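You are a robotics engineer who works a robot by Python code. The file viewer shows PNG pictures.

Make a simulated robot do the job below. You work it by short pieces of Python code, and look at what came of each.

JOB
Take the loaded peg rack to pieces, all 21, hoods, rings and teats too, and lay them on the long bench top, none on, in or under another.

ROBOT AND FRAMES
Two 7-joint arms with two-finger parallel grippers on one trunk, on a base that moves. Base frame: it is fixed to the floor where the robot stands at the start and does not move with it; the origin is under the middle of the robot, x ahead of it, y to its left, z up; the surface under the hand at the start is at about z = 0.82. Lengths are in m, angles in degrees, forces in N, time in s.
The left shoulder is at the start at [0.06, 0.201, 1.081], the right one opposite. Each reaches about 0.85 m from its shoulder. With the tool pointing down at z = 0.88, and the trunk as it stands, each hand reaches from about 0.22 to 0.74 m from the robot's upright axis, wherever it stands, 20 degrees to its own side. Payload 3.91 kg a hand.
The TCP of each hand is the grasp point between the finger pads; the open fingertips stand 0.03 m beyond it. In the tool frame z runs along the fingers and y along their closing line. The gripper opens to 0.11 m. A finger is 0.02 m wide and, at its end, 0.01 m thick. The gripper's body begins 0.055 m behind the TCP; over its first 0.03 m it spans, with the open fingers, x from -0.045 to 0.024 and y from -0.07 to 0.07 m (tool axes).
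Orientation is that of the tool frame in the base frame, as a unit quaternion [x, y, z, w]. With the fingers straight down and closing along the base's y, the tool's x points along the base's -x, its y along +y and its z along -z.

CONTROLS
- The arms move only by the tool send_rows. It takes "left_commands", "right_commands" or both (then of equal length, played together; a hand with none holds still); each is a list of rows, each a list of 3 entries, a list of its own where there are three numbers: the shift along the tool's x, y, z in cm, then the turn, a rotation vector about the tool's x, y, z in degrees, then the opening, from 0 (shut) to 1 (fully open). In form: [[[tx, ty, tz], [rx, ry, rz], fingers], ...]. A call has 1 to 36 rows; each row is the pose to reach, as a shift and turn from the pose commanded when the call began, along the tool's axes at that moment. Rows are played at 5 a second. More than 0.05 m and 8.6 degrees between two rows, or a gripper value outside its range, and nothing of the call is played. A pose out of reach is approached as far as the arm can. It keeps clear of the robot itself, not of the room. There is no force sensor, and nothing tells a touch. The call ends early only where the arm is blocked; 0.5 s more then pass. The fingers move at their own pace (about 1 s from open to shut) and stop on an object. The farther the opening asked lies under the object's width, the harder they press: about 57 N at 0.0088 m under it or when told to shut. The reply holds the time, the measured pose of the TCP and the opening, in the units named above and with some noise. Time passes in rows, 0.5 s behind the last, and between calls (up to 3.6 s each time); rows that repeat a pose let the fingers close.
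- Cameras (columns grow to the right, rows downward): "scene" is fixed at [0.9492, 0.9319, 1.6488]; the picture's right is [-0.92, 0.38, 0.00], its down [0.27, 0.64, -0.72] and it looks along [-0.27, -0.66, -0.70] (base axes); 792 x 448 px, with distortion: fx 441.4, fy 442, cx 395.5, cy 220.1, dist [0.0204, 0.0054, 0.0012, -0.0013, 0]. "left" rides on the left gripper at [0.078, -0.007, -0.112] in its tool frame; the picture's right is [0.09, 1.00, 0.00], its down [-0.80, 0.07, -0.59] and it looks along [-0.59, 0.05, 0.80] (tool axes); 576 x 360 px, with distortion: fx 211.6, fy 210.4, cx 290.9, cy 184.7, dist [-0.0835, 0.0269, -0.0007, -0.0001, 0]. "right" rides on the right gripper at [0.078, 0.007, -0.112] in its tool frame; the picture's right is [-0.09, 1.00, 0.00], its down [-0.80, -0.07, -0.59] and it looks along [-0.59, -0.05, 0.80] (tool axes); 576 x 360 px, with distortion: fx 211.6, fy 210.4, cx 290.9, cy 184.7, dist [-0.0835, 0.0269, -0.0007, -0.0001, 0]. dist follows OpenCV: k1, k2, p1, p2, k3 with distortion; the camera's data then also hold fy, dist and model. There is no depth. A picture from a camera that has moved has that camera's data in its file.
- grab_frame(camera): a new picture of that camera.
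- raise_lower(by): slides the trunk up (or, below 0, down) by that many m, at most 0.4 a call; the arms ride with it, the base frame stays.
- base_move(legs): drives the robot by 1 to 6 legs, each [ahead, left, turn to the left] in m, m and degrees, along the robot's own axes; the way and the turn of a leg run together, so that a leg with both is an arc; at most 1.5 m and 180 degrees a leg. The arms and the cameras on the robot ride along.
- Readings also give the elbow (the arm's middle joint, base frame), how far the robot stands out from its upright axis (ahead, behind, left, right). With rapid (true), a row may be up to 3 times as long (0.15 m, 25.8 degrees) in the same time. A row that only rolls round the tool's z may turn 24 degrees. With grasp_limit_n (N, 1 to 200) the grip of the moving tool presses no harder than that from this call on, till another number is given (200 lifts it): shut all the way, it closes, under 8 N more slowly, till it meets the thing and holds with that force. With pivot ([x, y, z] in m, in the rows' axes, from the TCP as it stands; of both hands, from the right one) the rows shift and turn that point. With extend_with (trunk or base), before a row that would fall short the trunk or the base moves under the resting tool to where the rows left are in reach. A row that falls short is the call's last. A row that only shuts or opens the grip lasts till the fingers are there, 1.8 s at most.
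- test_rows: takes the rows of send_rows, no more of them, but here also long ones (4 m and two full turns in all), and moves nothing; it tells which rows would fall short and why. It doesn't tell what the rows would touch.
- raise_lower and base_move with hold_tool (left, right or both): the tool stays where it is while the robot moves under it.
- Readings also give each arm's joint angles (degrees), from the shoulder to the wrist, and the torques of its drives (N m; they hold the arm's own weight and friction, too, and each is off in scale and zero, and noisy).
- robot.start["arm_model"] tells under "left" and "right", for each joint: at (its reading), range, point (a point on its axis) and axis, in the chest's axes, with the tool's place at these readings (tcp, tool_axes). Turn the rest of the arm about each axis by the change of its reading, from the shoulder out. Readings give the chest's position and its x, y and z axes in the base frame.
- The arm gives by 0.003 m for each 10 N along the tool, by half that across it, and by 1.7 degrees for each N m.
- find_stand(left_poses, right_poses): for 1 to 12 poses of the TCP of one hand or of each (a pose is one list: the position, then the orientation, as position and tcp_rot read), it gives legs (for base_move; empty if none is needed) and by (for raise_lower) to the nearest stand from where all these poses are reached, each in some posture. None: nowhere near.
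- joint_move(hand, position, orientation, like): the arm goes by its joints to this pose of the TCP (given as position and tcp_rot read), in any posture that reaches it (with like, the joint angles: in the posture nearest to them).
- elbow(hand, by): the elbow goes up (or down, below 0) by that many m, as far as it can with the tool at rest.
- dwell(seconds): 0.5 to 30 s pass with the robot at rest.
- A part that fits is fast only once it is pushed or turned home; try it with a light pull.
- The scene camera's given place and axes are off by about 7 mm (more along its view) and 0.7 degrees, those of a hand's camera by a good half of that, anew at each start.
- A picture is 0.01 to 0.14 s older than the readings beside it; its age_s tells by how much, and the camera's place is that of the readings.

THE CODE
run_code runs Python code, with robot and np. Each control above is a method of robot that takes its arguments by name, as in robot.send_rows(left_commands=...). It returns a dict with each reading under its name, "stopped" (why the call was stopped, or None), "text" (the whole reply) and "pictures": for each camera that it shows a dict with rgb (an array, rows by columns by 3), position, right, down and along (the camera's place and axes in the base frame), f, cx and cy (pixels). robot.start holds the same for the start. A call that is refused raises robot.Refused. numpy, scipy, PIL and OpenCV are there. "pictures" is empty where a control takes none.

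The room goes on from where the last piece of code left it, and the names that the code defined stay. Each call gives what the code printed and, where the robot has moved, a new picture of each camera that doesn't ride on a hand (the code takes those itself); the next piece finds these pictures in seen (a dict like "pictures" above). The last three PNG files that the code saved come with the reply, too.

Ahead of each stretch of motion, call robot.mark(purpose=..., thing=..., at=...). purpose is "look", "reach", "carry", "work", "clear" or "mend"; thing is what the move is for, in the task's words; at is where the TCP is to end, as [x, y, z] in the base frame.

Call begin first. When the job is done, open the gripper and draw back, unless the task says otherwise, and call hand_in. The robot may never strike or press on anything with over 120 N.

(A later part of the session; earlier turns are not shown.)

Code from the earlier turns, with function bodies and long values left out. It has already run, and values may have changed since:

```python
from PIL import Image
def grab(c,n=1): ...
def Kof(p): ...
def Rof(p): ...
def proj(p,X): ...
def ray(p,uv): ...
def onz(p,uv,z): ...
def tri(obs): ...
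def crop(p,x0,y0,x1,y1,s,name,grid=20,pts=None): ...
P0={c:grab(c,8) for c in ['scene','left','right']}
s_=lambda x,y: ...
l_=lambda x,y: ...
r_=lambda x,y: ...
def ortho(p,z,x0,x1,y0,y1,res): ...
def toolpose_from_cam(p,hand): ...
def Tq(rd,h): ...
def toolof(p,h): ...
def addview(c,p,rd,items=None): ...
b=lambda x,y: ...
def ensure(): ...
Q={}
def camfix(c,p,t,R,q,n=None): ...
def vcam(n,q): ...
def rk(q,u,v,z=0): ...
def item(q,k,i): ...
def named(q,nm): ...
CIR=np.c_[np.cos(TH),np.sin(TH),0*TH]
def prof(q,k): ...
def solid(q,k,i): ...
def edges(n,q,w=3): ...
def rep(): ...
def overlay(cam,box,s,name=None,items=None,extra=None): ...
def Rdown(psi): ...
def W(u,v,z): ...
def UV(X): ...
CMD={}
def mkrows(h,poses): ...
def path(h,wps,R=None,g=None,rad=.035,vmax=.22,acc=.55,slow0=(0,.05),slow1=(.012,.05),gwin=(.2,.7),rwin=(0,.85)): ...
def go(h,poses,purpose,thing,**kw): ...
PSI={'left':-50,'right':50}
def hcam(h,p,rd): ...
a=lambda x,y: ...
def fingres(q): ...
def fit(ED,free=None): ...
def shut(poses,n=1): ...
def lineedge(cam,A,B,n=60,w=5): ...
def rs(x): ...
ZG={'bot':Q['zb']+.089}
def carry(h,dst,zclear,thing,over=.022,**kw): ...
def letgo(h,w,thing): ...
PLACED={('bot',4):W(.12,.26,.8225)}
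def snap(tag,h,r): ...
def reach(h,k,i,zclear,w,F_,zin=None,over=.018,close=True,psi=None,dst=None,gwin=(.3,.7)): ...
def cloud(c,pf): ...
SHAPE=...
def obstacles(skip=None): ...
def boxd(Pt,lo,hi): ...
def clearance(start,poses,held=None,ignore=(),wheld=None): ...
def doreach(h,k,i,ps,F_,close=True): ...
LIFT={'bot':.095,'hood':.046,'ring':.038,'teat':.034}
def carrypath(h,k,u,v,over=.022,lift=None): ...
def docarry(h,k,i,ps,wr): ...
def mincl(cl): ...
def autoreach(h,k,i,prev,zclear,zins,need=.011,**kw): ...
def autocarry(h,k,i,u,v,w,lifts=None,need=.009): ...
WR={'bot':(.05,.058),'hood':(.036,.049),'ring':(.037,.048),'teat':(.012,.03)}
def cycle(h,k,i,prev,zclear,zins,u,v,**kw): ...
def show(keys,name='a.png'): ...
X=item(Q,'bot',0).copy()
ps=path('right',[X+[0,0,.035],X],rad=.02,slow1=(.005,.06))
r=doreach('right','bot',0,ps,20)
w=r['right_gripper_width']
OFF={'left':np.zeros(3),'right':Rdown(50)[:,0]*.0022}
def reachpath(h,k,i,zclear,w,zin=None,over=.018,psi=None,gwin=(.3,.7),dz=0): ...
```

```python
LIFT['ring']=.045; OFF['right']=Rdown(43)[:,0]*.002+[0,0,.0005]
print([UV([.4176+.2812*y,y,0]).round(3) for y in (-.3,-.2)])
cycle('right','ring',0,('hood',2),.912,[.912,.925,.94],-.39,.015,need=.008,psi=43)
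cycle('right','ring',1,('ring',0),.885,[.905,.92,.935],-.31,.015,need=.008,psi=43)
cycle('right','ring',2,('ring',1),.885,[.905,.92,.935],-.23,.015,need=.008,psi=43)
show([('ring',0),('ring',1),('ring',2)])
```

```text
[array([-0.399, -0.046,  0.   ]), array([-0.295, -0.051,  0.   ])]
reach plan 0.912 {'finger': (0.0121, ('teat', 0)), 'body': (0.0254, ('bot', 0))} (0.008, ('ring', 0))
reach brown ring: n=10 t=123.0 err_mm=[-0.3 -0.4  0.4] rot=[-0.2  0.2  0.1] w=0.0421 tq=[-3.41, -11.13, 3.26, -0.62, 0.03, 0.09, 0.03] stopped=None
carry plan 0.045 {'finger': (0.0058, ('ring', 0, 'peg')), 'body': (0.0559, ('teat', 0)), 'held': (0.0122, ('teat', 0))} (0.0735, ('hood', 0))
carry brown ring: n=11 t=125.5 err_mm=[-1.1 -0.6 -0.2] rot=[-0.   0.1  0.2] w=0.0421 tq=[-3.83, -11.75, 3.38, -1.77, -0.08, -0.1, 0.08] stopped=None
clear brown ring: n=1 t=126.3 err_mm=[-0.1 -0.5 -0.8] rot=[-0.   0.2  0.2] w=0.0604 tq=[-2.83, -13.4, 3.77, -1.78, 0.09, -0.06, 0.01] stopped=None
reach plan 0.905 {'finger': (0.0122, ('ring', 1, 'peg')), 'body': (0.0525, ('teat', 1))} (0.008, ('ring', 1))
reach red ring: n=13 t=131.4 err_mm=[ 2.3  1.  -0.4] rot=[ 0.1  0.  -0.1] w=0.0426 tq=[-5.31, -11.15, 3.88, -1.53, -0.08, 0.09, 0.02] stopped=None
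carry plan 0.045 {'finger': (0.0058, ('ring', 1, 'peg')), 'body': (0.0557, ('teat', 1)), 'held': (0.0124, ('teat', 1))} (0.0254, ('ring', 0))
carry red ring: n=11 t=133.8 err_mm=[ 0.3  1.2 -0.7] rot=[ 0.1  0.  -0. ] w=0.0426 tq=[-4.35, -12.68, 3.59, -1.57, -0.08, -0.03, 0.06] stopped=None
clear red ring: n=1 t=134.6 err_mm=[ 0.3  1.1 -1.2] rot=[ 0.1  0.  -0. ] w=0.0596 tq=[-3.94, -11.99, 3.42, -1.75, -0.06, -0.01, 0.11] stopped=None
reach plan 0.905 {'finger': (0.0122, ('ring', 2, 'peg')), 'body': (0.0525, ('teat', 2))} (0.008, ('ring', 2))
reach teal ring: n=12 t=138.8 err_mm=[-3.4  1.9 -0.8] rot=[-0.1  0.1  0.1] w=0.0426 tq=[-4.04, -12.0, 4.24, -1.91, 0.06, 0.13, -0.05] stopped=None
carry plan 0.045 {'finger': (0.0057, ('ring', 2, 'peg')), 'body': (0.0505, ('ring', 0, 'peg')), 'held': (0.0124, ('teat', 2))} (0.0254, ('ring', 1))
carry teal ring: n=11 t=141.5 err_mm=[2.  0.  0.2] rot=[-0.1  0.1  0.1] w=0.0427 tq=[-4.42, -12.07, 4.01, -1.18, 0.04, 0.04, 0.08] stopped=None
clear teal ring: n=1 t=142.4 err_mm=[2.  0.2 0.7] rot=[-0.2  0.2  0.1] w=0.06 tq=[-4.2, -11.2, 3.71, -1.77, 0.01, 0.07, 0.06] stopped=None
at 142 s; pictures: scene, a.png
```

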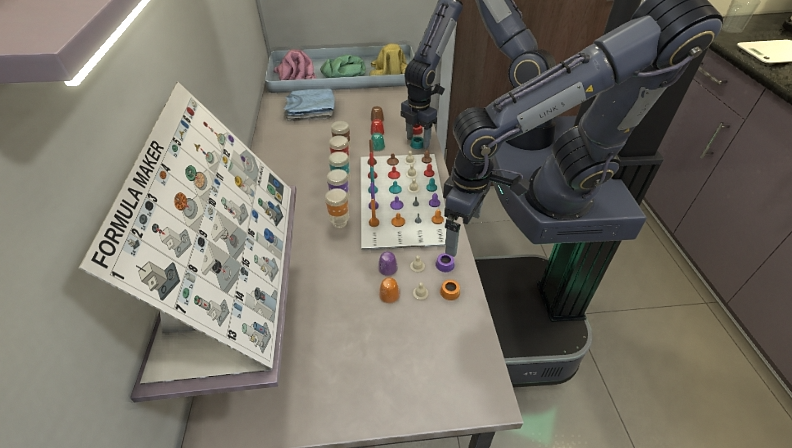

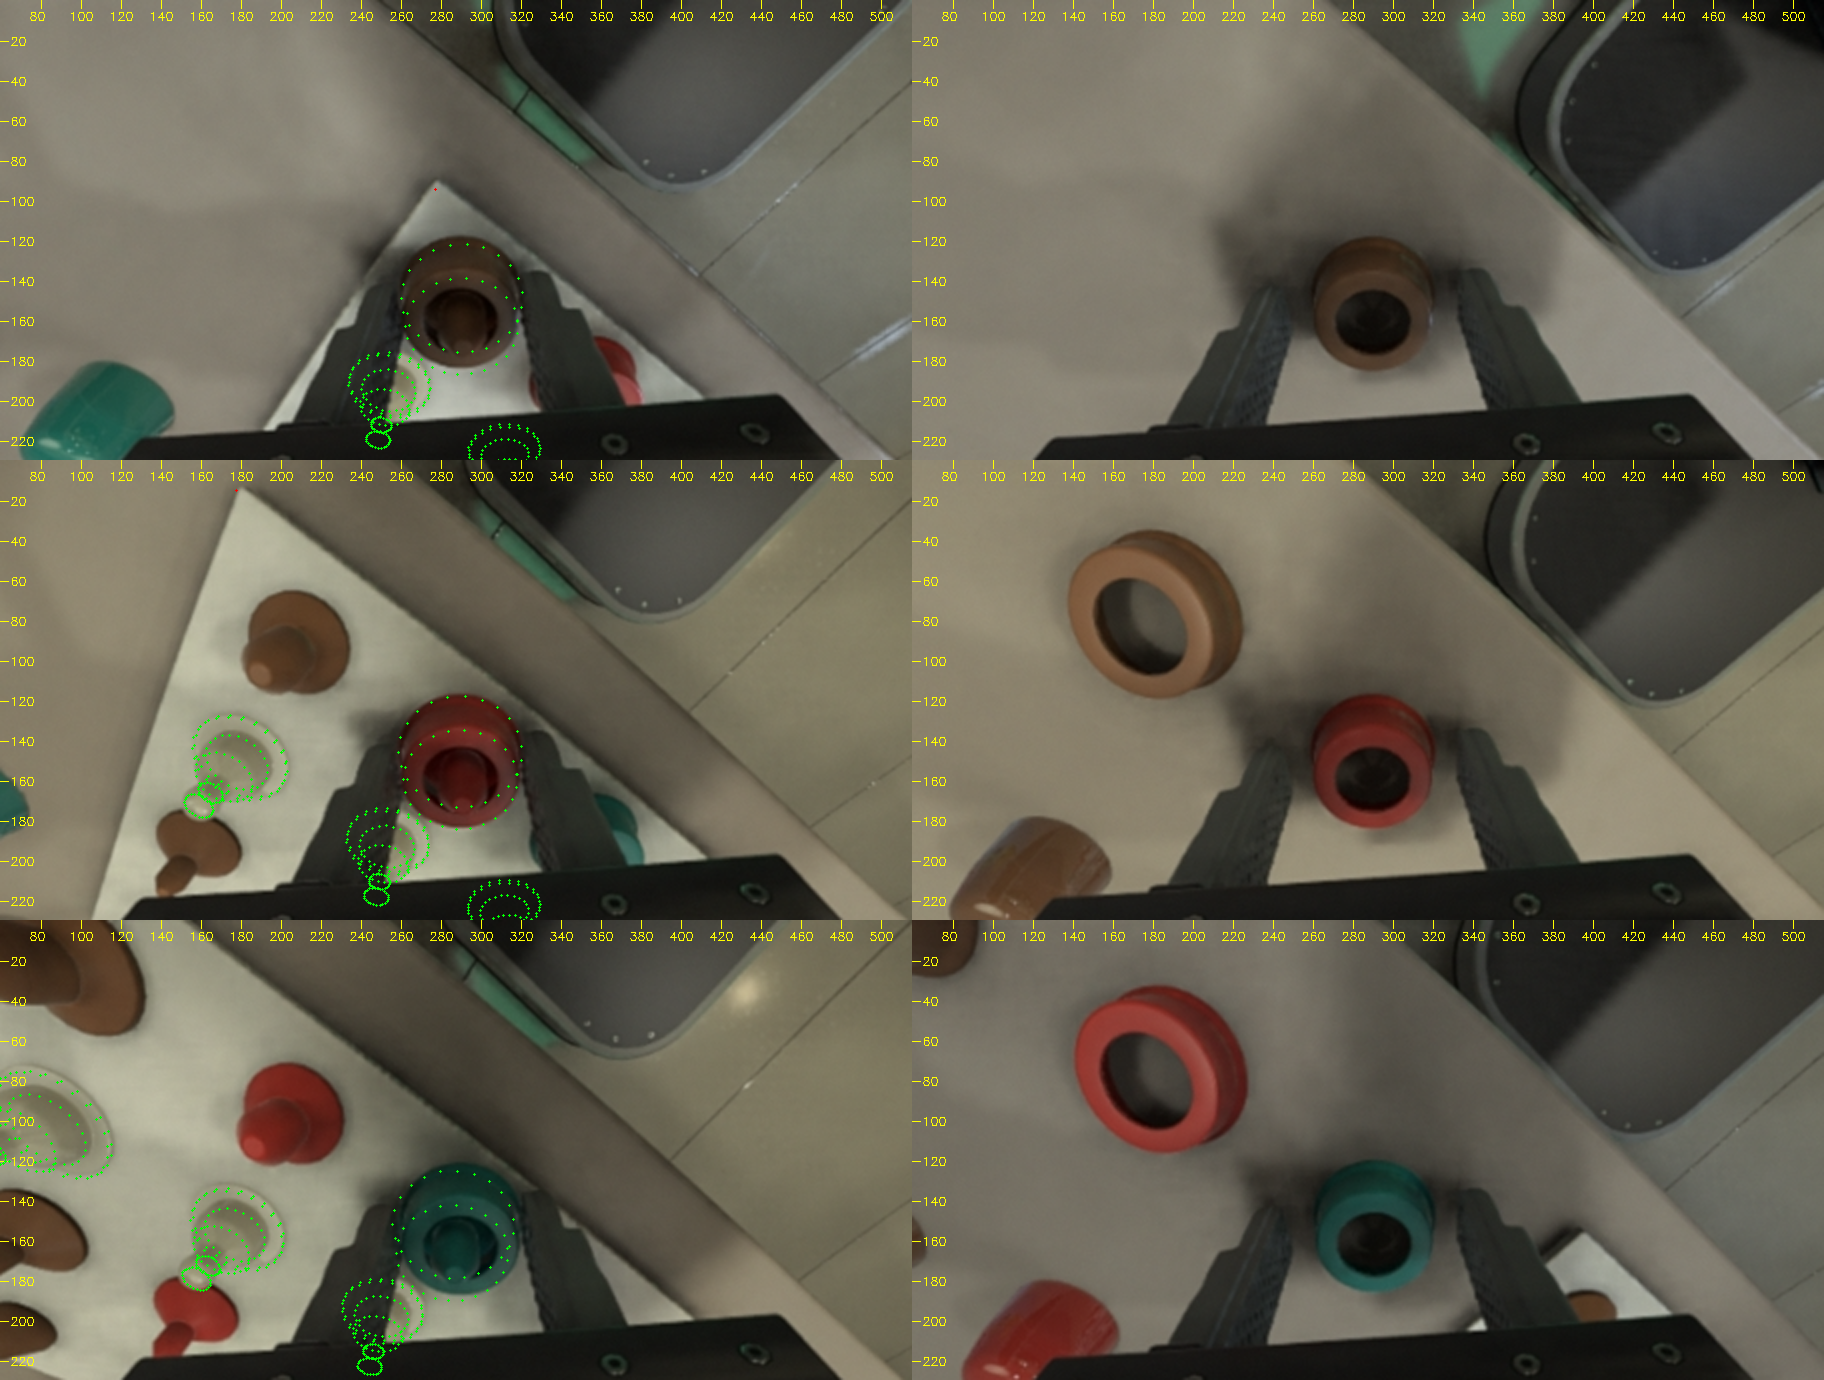

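```python
LIFT['teat']=.045; OFF['right']=Rdown(33)[:,0]*.0015+[0,0,.0005]
cycle('right','teat',0,('ring',2),.89,[.905,.92,.935],-.39,.08,need=.009,psi=33)
cycle('right','teat',1,('teat',0),.905,[.91,.92,.935],-.31,.08,need=.009,psi=33)
cycle('right','teat',2,('teat',1),.905,[.91,.92,.935],-.23,.08,need=.009,psi=33)
show([('teat',0),('teat',1),('teat',2)])
```

```text
reach plan 0.905 {'finger': (0.0138, ('ring', 0, 'peg')), 'body': (0.0502, ('bot', 0, 'peg'))} (0.0064, ('teat', 0))
reach brown teat: n=8 t=146.5 err_mm=[-2.   1.4  0.4] rot=[0.1 0.1 0.1] w=0.0224 tq=[-4.5, -11.91, 4.02, -1.14, 0.11, -0.02, 0.02] stopped=None
carry plan 0.045 {'finger': (0.0022, ('teat', 0, 'peg')), 'body': (0.0471, ('hood', 0)), 'held': (0.0145, ('ring', 0, 'peg'))} (0.0221, ('hood', 0))
carry brown teat: n=11 t=149.0 err_mm=[ 0.  -0.5 -0.4] rot=[0.1 0.1 0.1] w=0.0224 tq=[-4.16, -12.57, 3.01, -2.3, -0.15, -0.13, 0.08] stopped=None
clear brown teat: n=1 t=150.2 err_mm=[ 0.3 -1.8 -2.3] rot=[ 0.  -0.3 -0. ] w=0.0444 tq=[-4.21, -14.92, 4.32, -2.57, 0.04, -0.05, 0.06] stopped=None
reach plan 0.91 {'finger': (0.0141, ('ring', 1, 'peg')), 'body': (0.0479, ('bot', 0, 'peg'))} (0.0064, ('teat', 1))
reach red teat: n=13 t=155.8 err_mm=[ 0.5  0.6 -0.2] rot=[-0.   0.1  0.2] w=0.0224 tq=[-5.07, -12.14, 3.92, -2.15, -0.09, 0.0, 0.03] stopped=None
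carry plan 0.045 {'finger': (0.0022, ('teat', 1, 'peg')), 'body': (0.0471, ('hood', 1)), 'held': (0.0146, ('ring', 1, 'peg'))} (0.0221, ('hood', 1))
carry red teat: n=11 t=158.3 err_mm=[ 0.9 -0.9 -0.2] rot=[0.1 0.1 0.2] w=0.0226 tq=[-4.97, -13.14, 4.12, -2.56, -0.05, -0.07, 0.03] stopped=None
clear red teat: n=1 t=159.6 err_mm=[0.8 0.8 0.2] rot=[ 0.1  0.1 -0. ] w=0.0433 tq=[-4.46, -14.04, 4.07, -1.97, 0.05, 0.04, 0.09] stopped=None
reach plan 0.91 {'finger': (0.0141, ('ring', 2, 'peg')), 'body': (0.0476, ('bot', 1, 'peg'))} (0.0064, ('teat', 2))
reach teal teat: n=13 t=164.5 err_mm=[-0.   0.9  0.1] rot=[-0.   0.2 -0.1] w=0.0228 tq=[-5.55, -12.71, 3.97, -0.78, 0.15, 0.08, 0.04] stopped=None
carry plan 0.045 {'finger': (0.0024, ('teat', 2, 'peg')), 'body': (0.0471, ('hood', 2)), 'held': (0.0147, ('ring', 2, 'peg'))} (0.0221, ('hood', 2))
carry teal teat: n=11 t=167.1 err_mm=[ 0.6 -0.6  1.2] rot=[-0.1 -0.1  0.1] w=0.0228 tq=[-4.8, -12.97, 4.21, -1.94, -0.07, -0.07, 0.08] stopped=None
clear teal teat: n=1 t=167.9 err_mm=[ 0.5 -0.4  1.6] rot=[ 0.  -0.   0.1] w=0.0435 tq=[-4.56, -13.24, 4.65, -2.31, 0.05, 0.01, 0.03] stopped=None
at 168 s; pictures: scene, a.png
```

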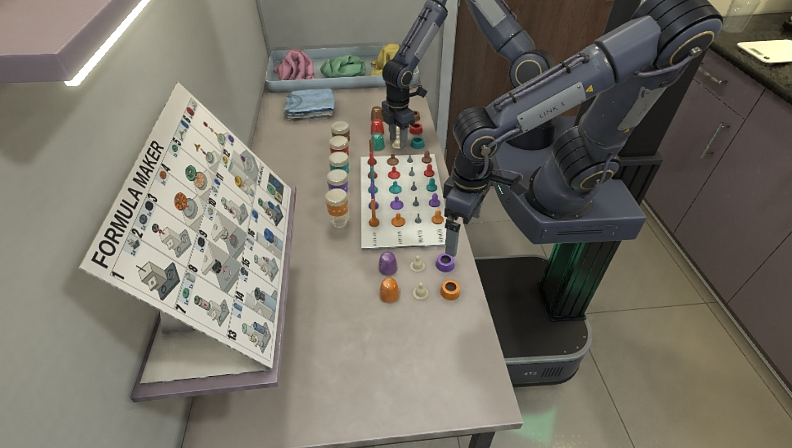

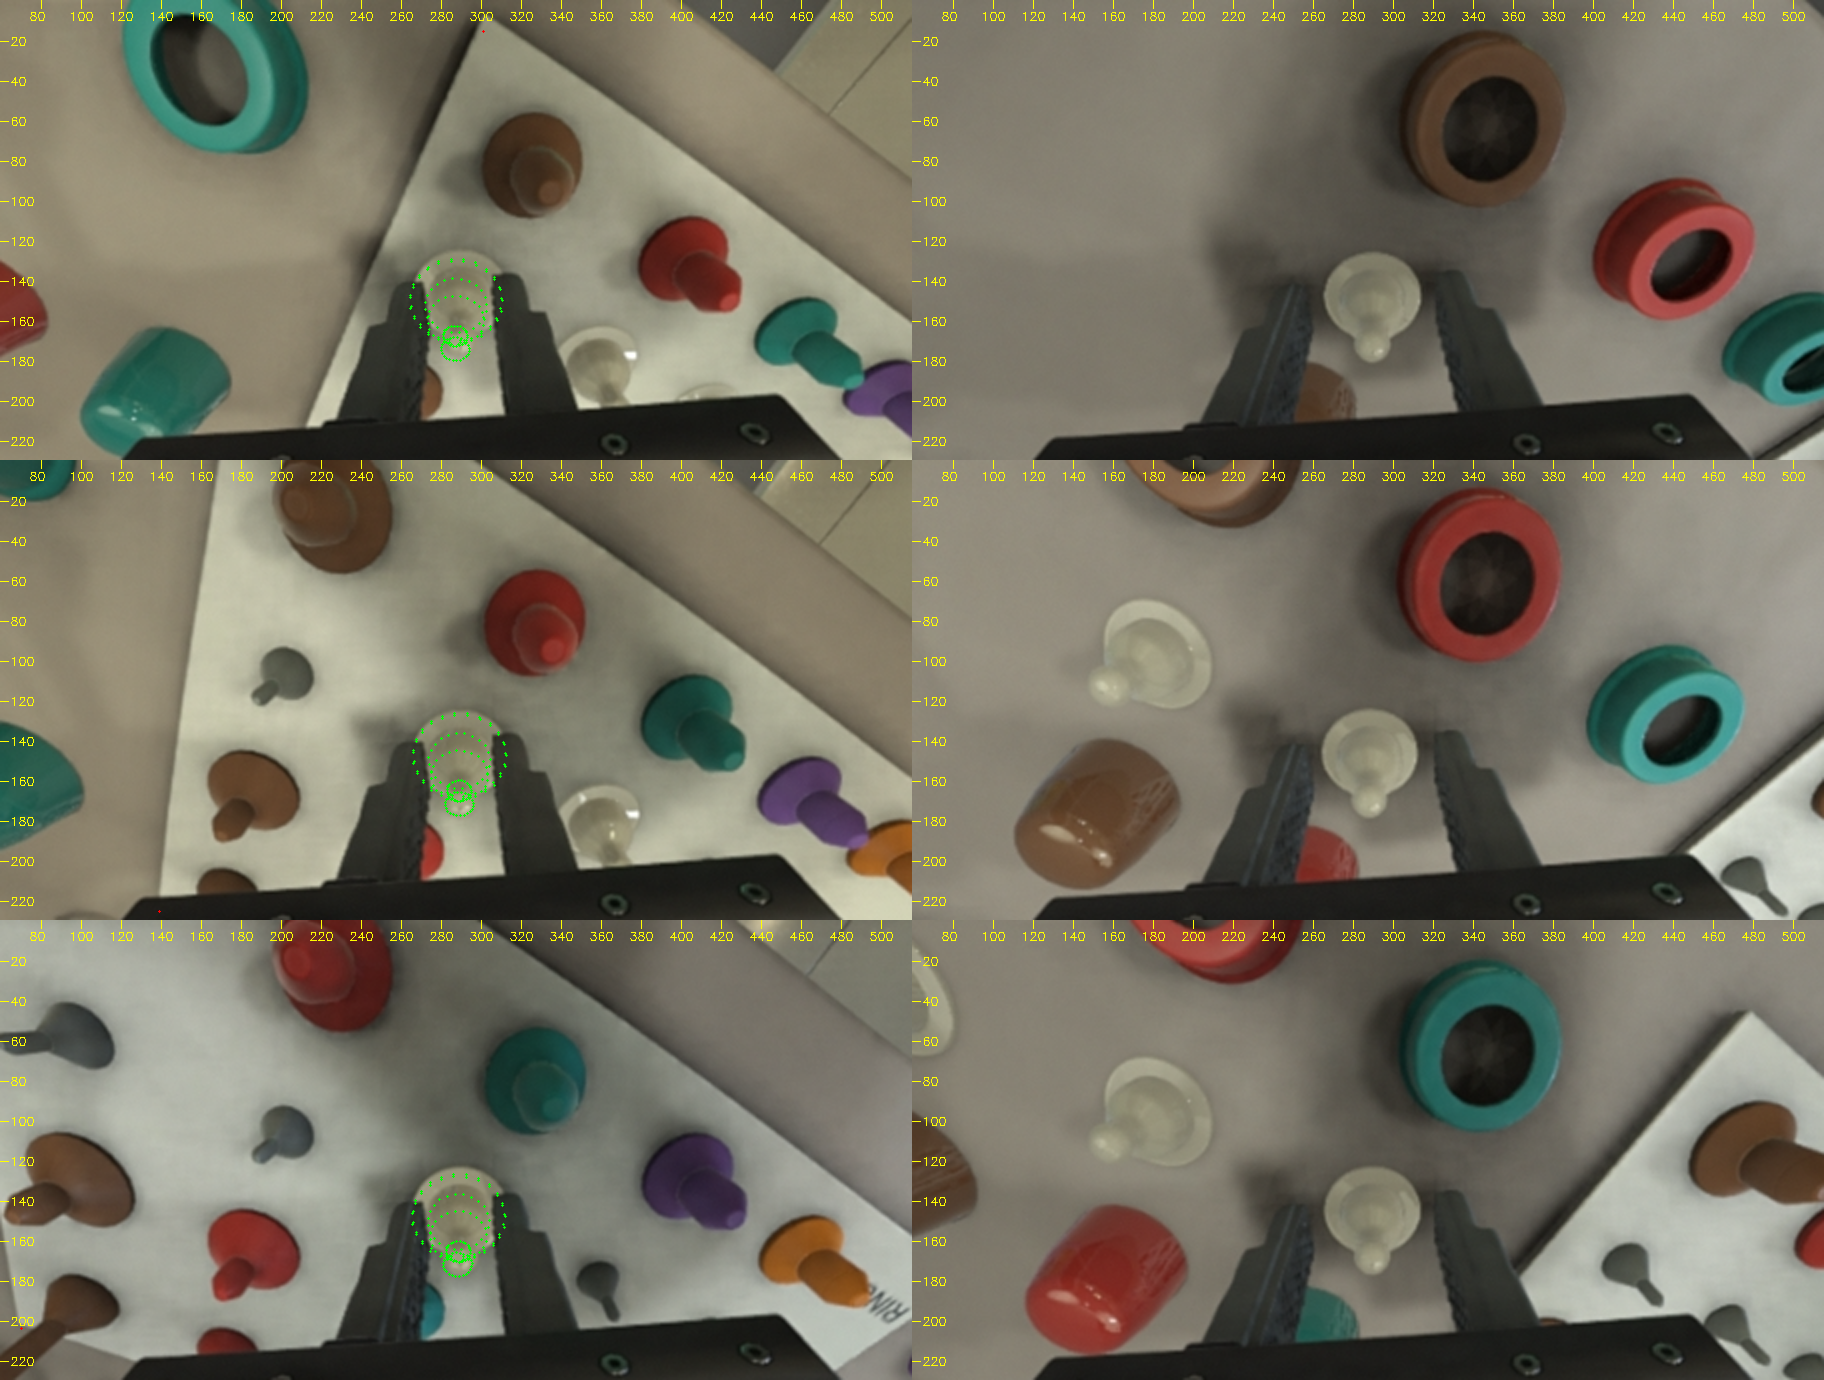

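```python
t=CMD['right']['t']
ps=path('right',[[t[0],t[1],.97],W(-.28,0.0,1.07)],None,1.0,rad=.04,slow1=(0,.1),gwin=(.35,.95)); print(clearance(CMD['right'],ps))
r=go('right',ps,'clear','teal column teat'); print(r['text'])
PF={c:grab(c,4) for c in ['scene','left','right']}
pts=np.vstack([np.r_[X[:2],.8225]+CIR[::3]*SHAPE[k][0][0] for (k,i),X in PLACED.items()]); print(len(PLACED))
sc=camfix('scene',PF['scene'],None,None,Q)
overlay(sc,(270,80,490,320),5,'a.png',[],extra=pts)
crop(PF['right'],0,0,576,240,3,'b.png',0)
Image.fromarray(np.hstack([crop(P0['scene'],250,30,440,130,4,None,0),crop(PF['scene'],250,30,440,130,4,None,0)])).save('c.png')
```

```text
{'finger': (0.0083, ('teat', 2)), 'body': (0.05, ('hood', 2))}
clear teal column teat: n=8 t=169.9 err_mm=[-1.3  0.5 -0.4] rot=[-0.1 -0.2  0.1] w=0.1099 tq=[-2.9, -7.03, 2.53, -5.2, -0.08, 0.06, 0.05] stopped=None
time: 169.9
left_position: [0.6028, 0.4116, 1.0426]
left_tcp_rot: [0.431, 0.902, 0.0, -0.003]
left_gripper_width: 0.1098
left_joint angles: [10.3, 1.9, -5.3, 113.2, -22.1, 61.3, -38.4]
left_joint torques: [-1.3, -8.47, 0.26, -4.47, -0.04, -0.14, -0.18]
left_elbow: [0.3341, 0.4697, 1.3973]
right_position: [0.4131, -0.2007, 1.0696]
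right_tcp_rot: [-0.13, 0.992, -0.001, 0.002]
right_gripper_width: 0.1099
right_joint angles: [45.3, 1.5, 42.1, 112.3, -23.0, 66.8, -27.2]
right_joint torques: [-2.9, -7.03, 2.53, -5.2, -0.08, 0.06, 0.05]
right_elbow: [0.1287, -0.1391, 1.3968]
right joints allow a turn about the tool's z of: [200.0, -140.0]
trunk travel left (down, up): [-0.525, 0.065]
robot x, y, heading: [0.1665, 0.1885, -18.3]
stands out: [0.405, 0.287, 0.411, 0.387]
chest position: [0.1689, 0.1893, 1.08]
chest axes: [[0.9499, -0.3127, -0.0009], [0.3127, 0.9499, -0.0001], [0.0009, -0.0002, 1.0]]
20
at 170 s; pictures: scene, a.png, b.png, c.png
```

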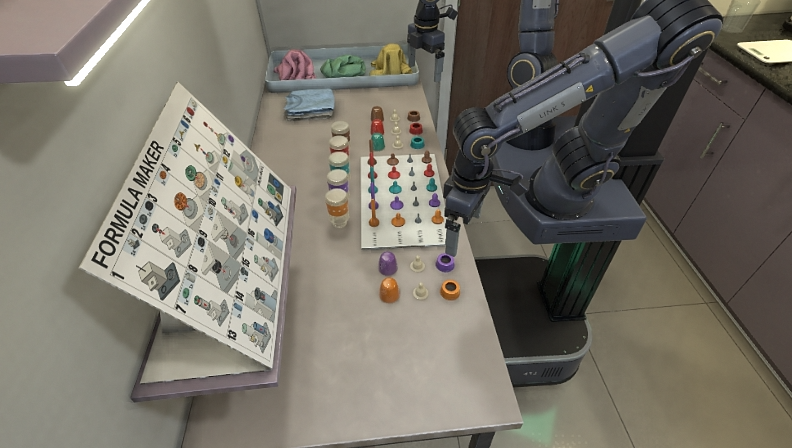

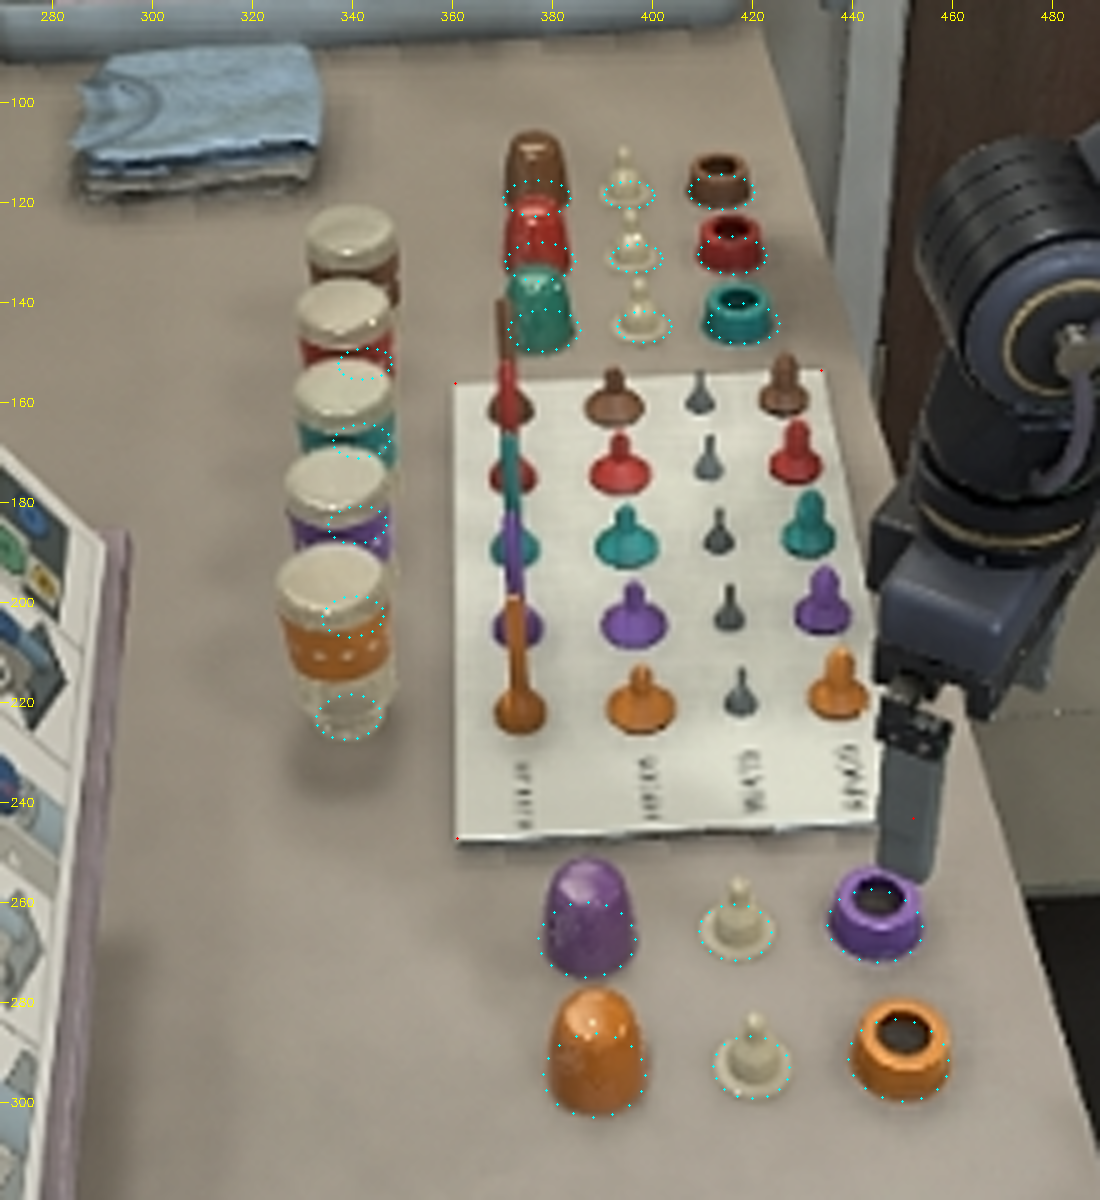

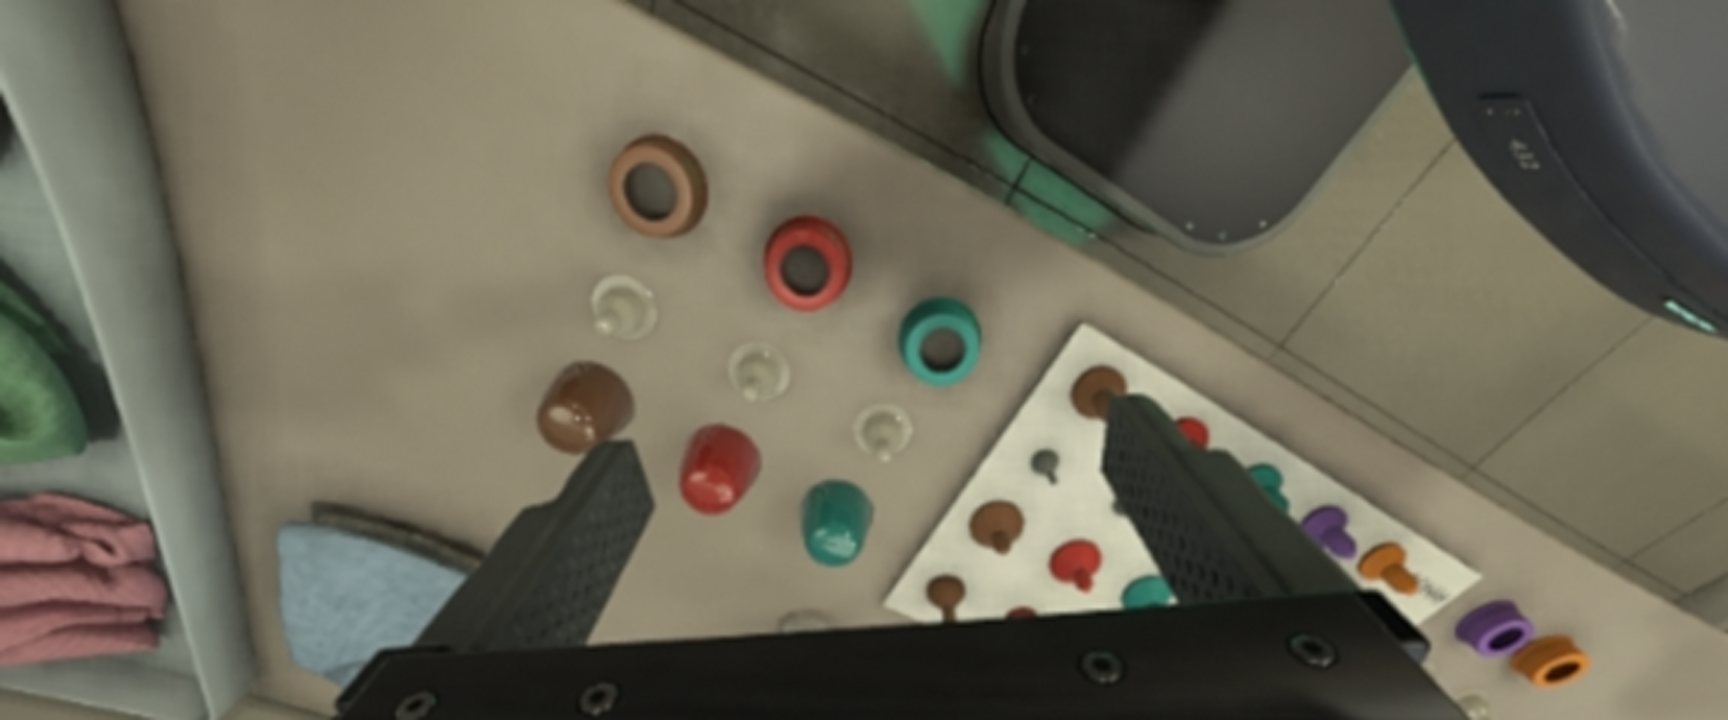

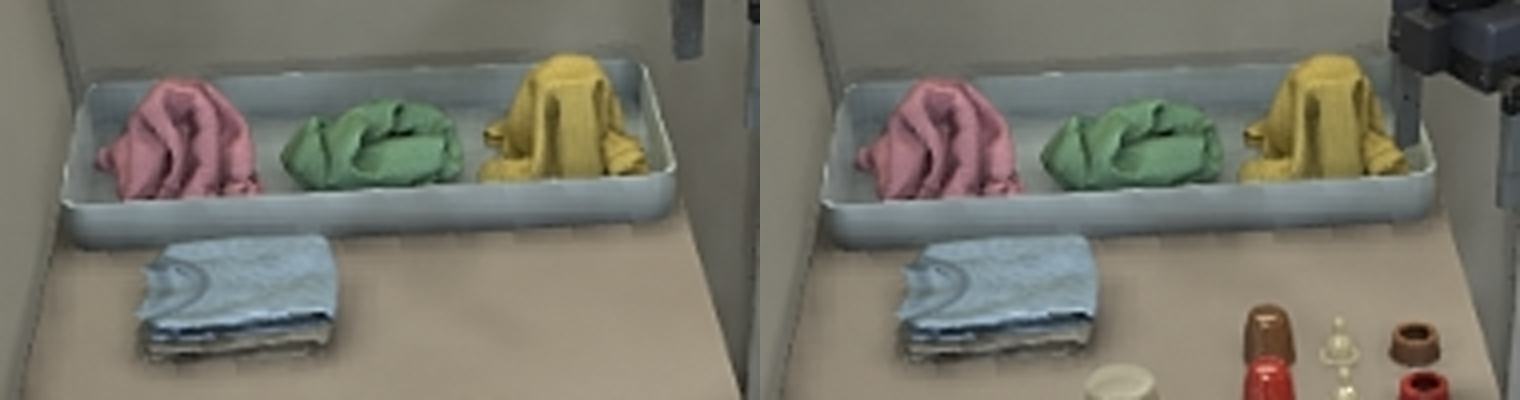

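Request:
hand_in()

```text
Handed in.
```

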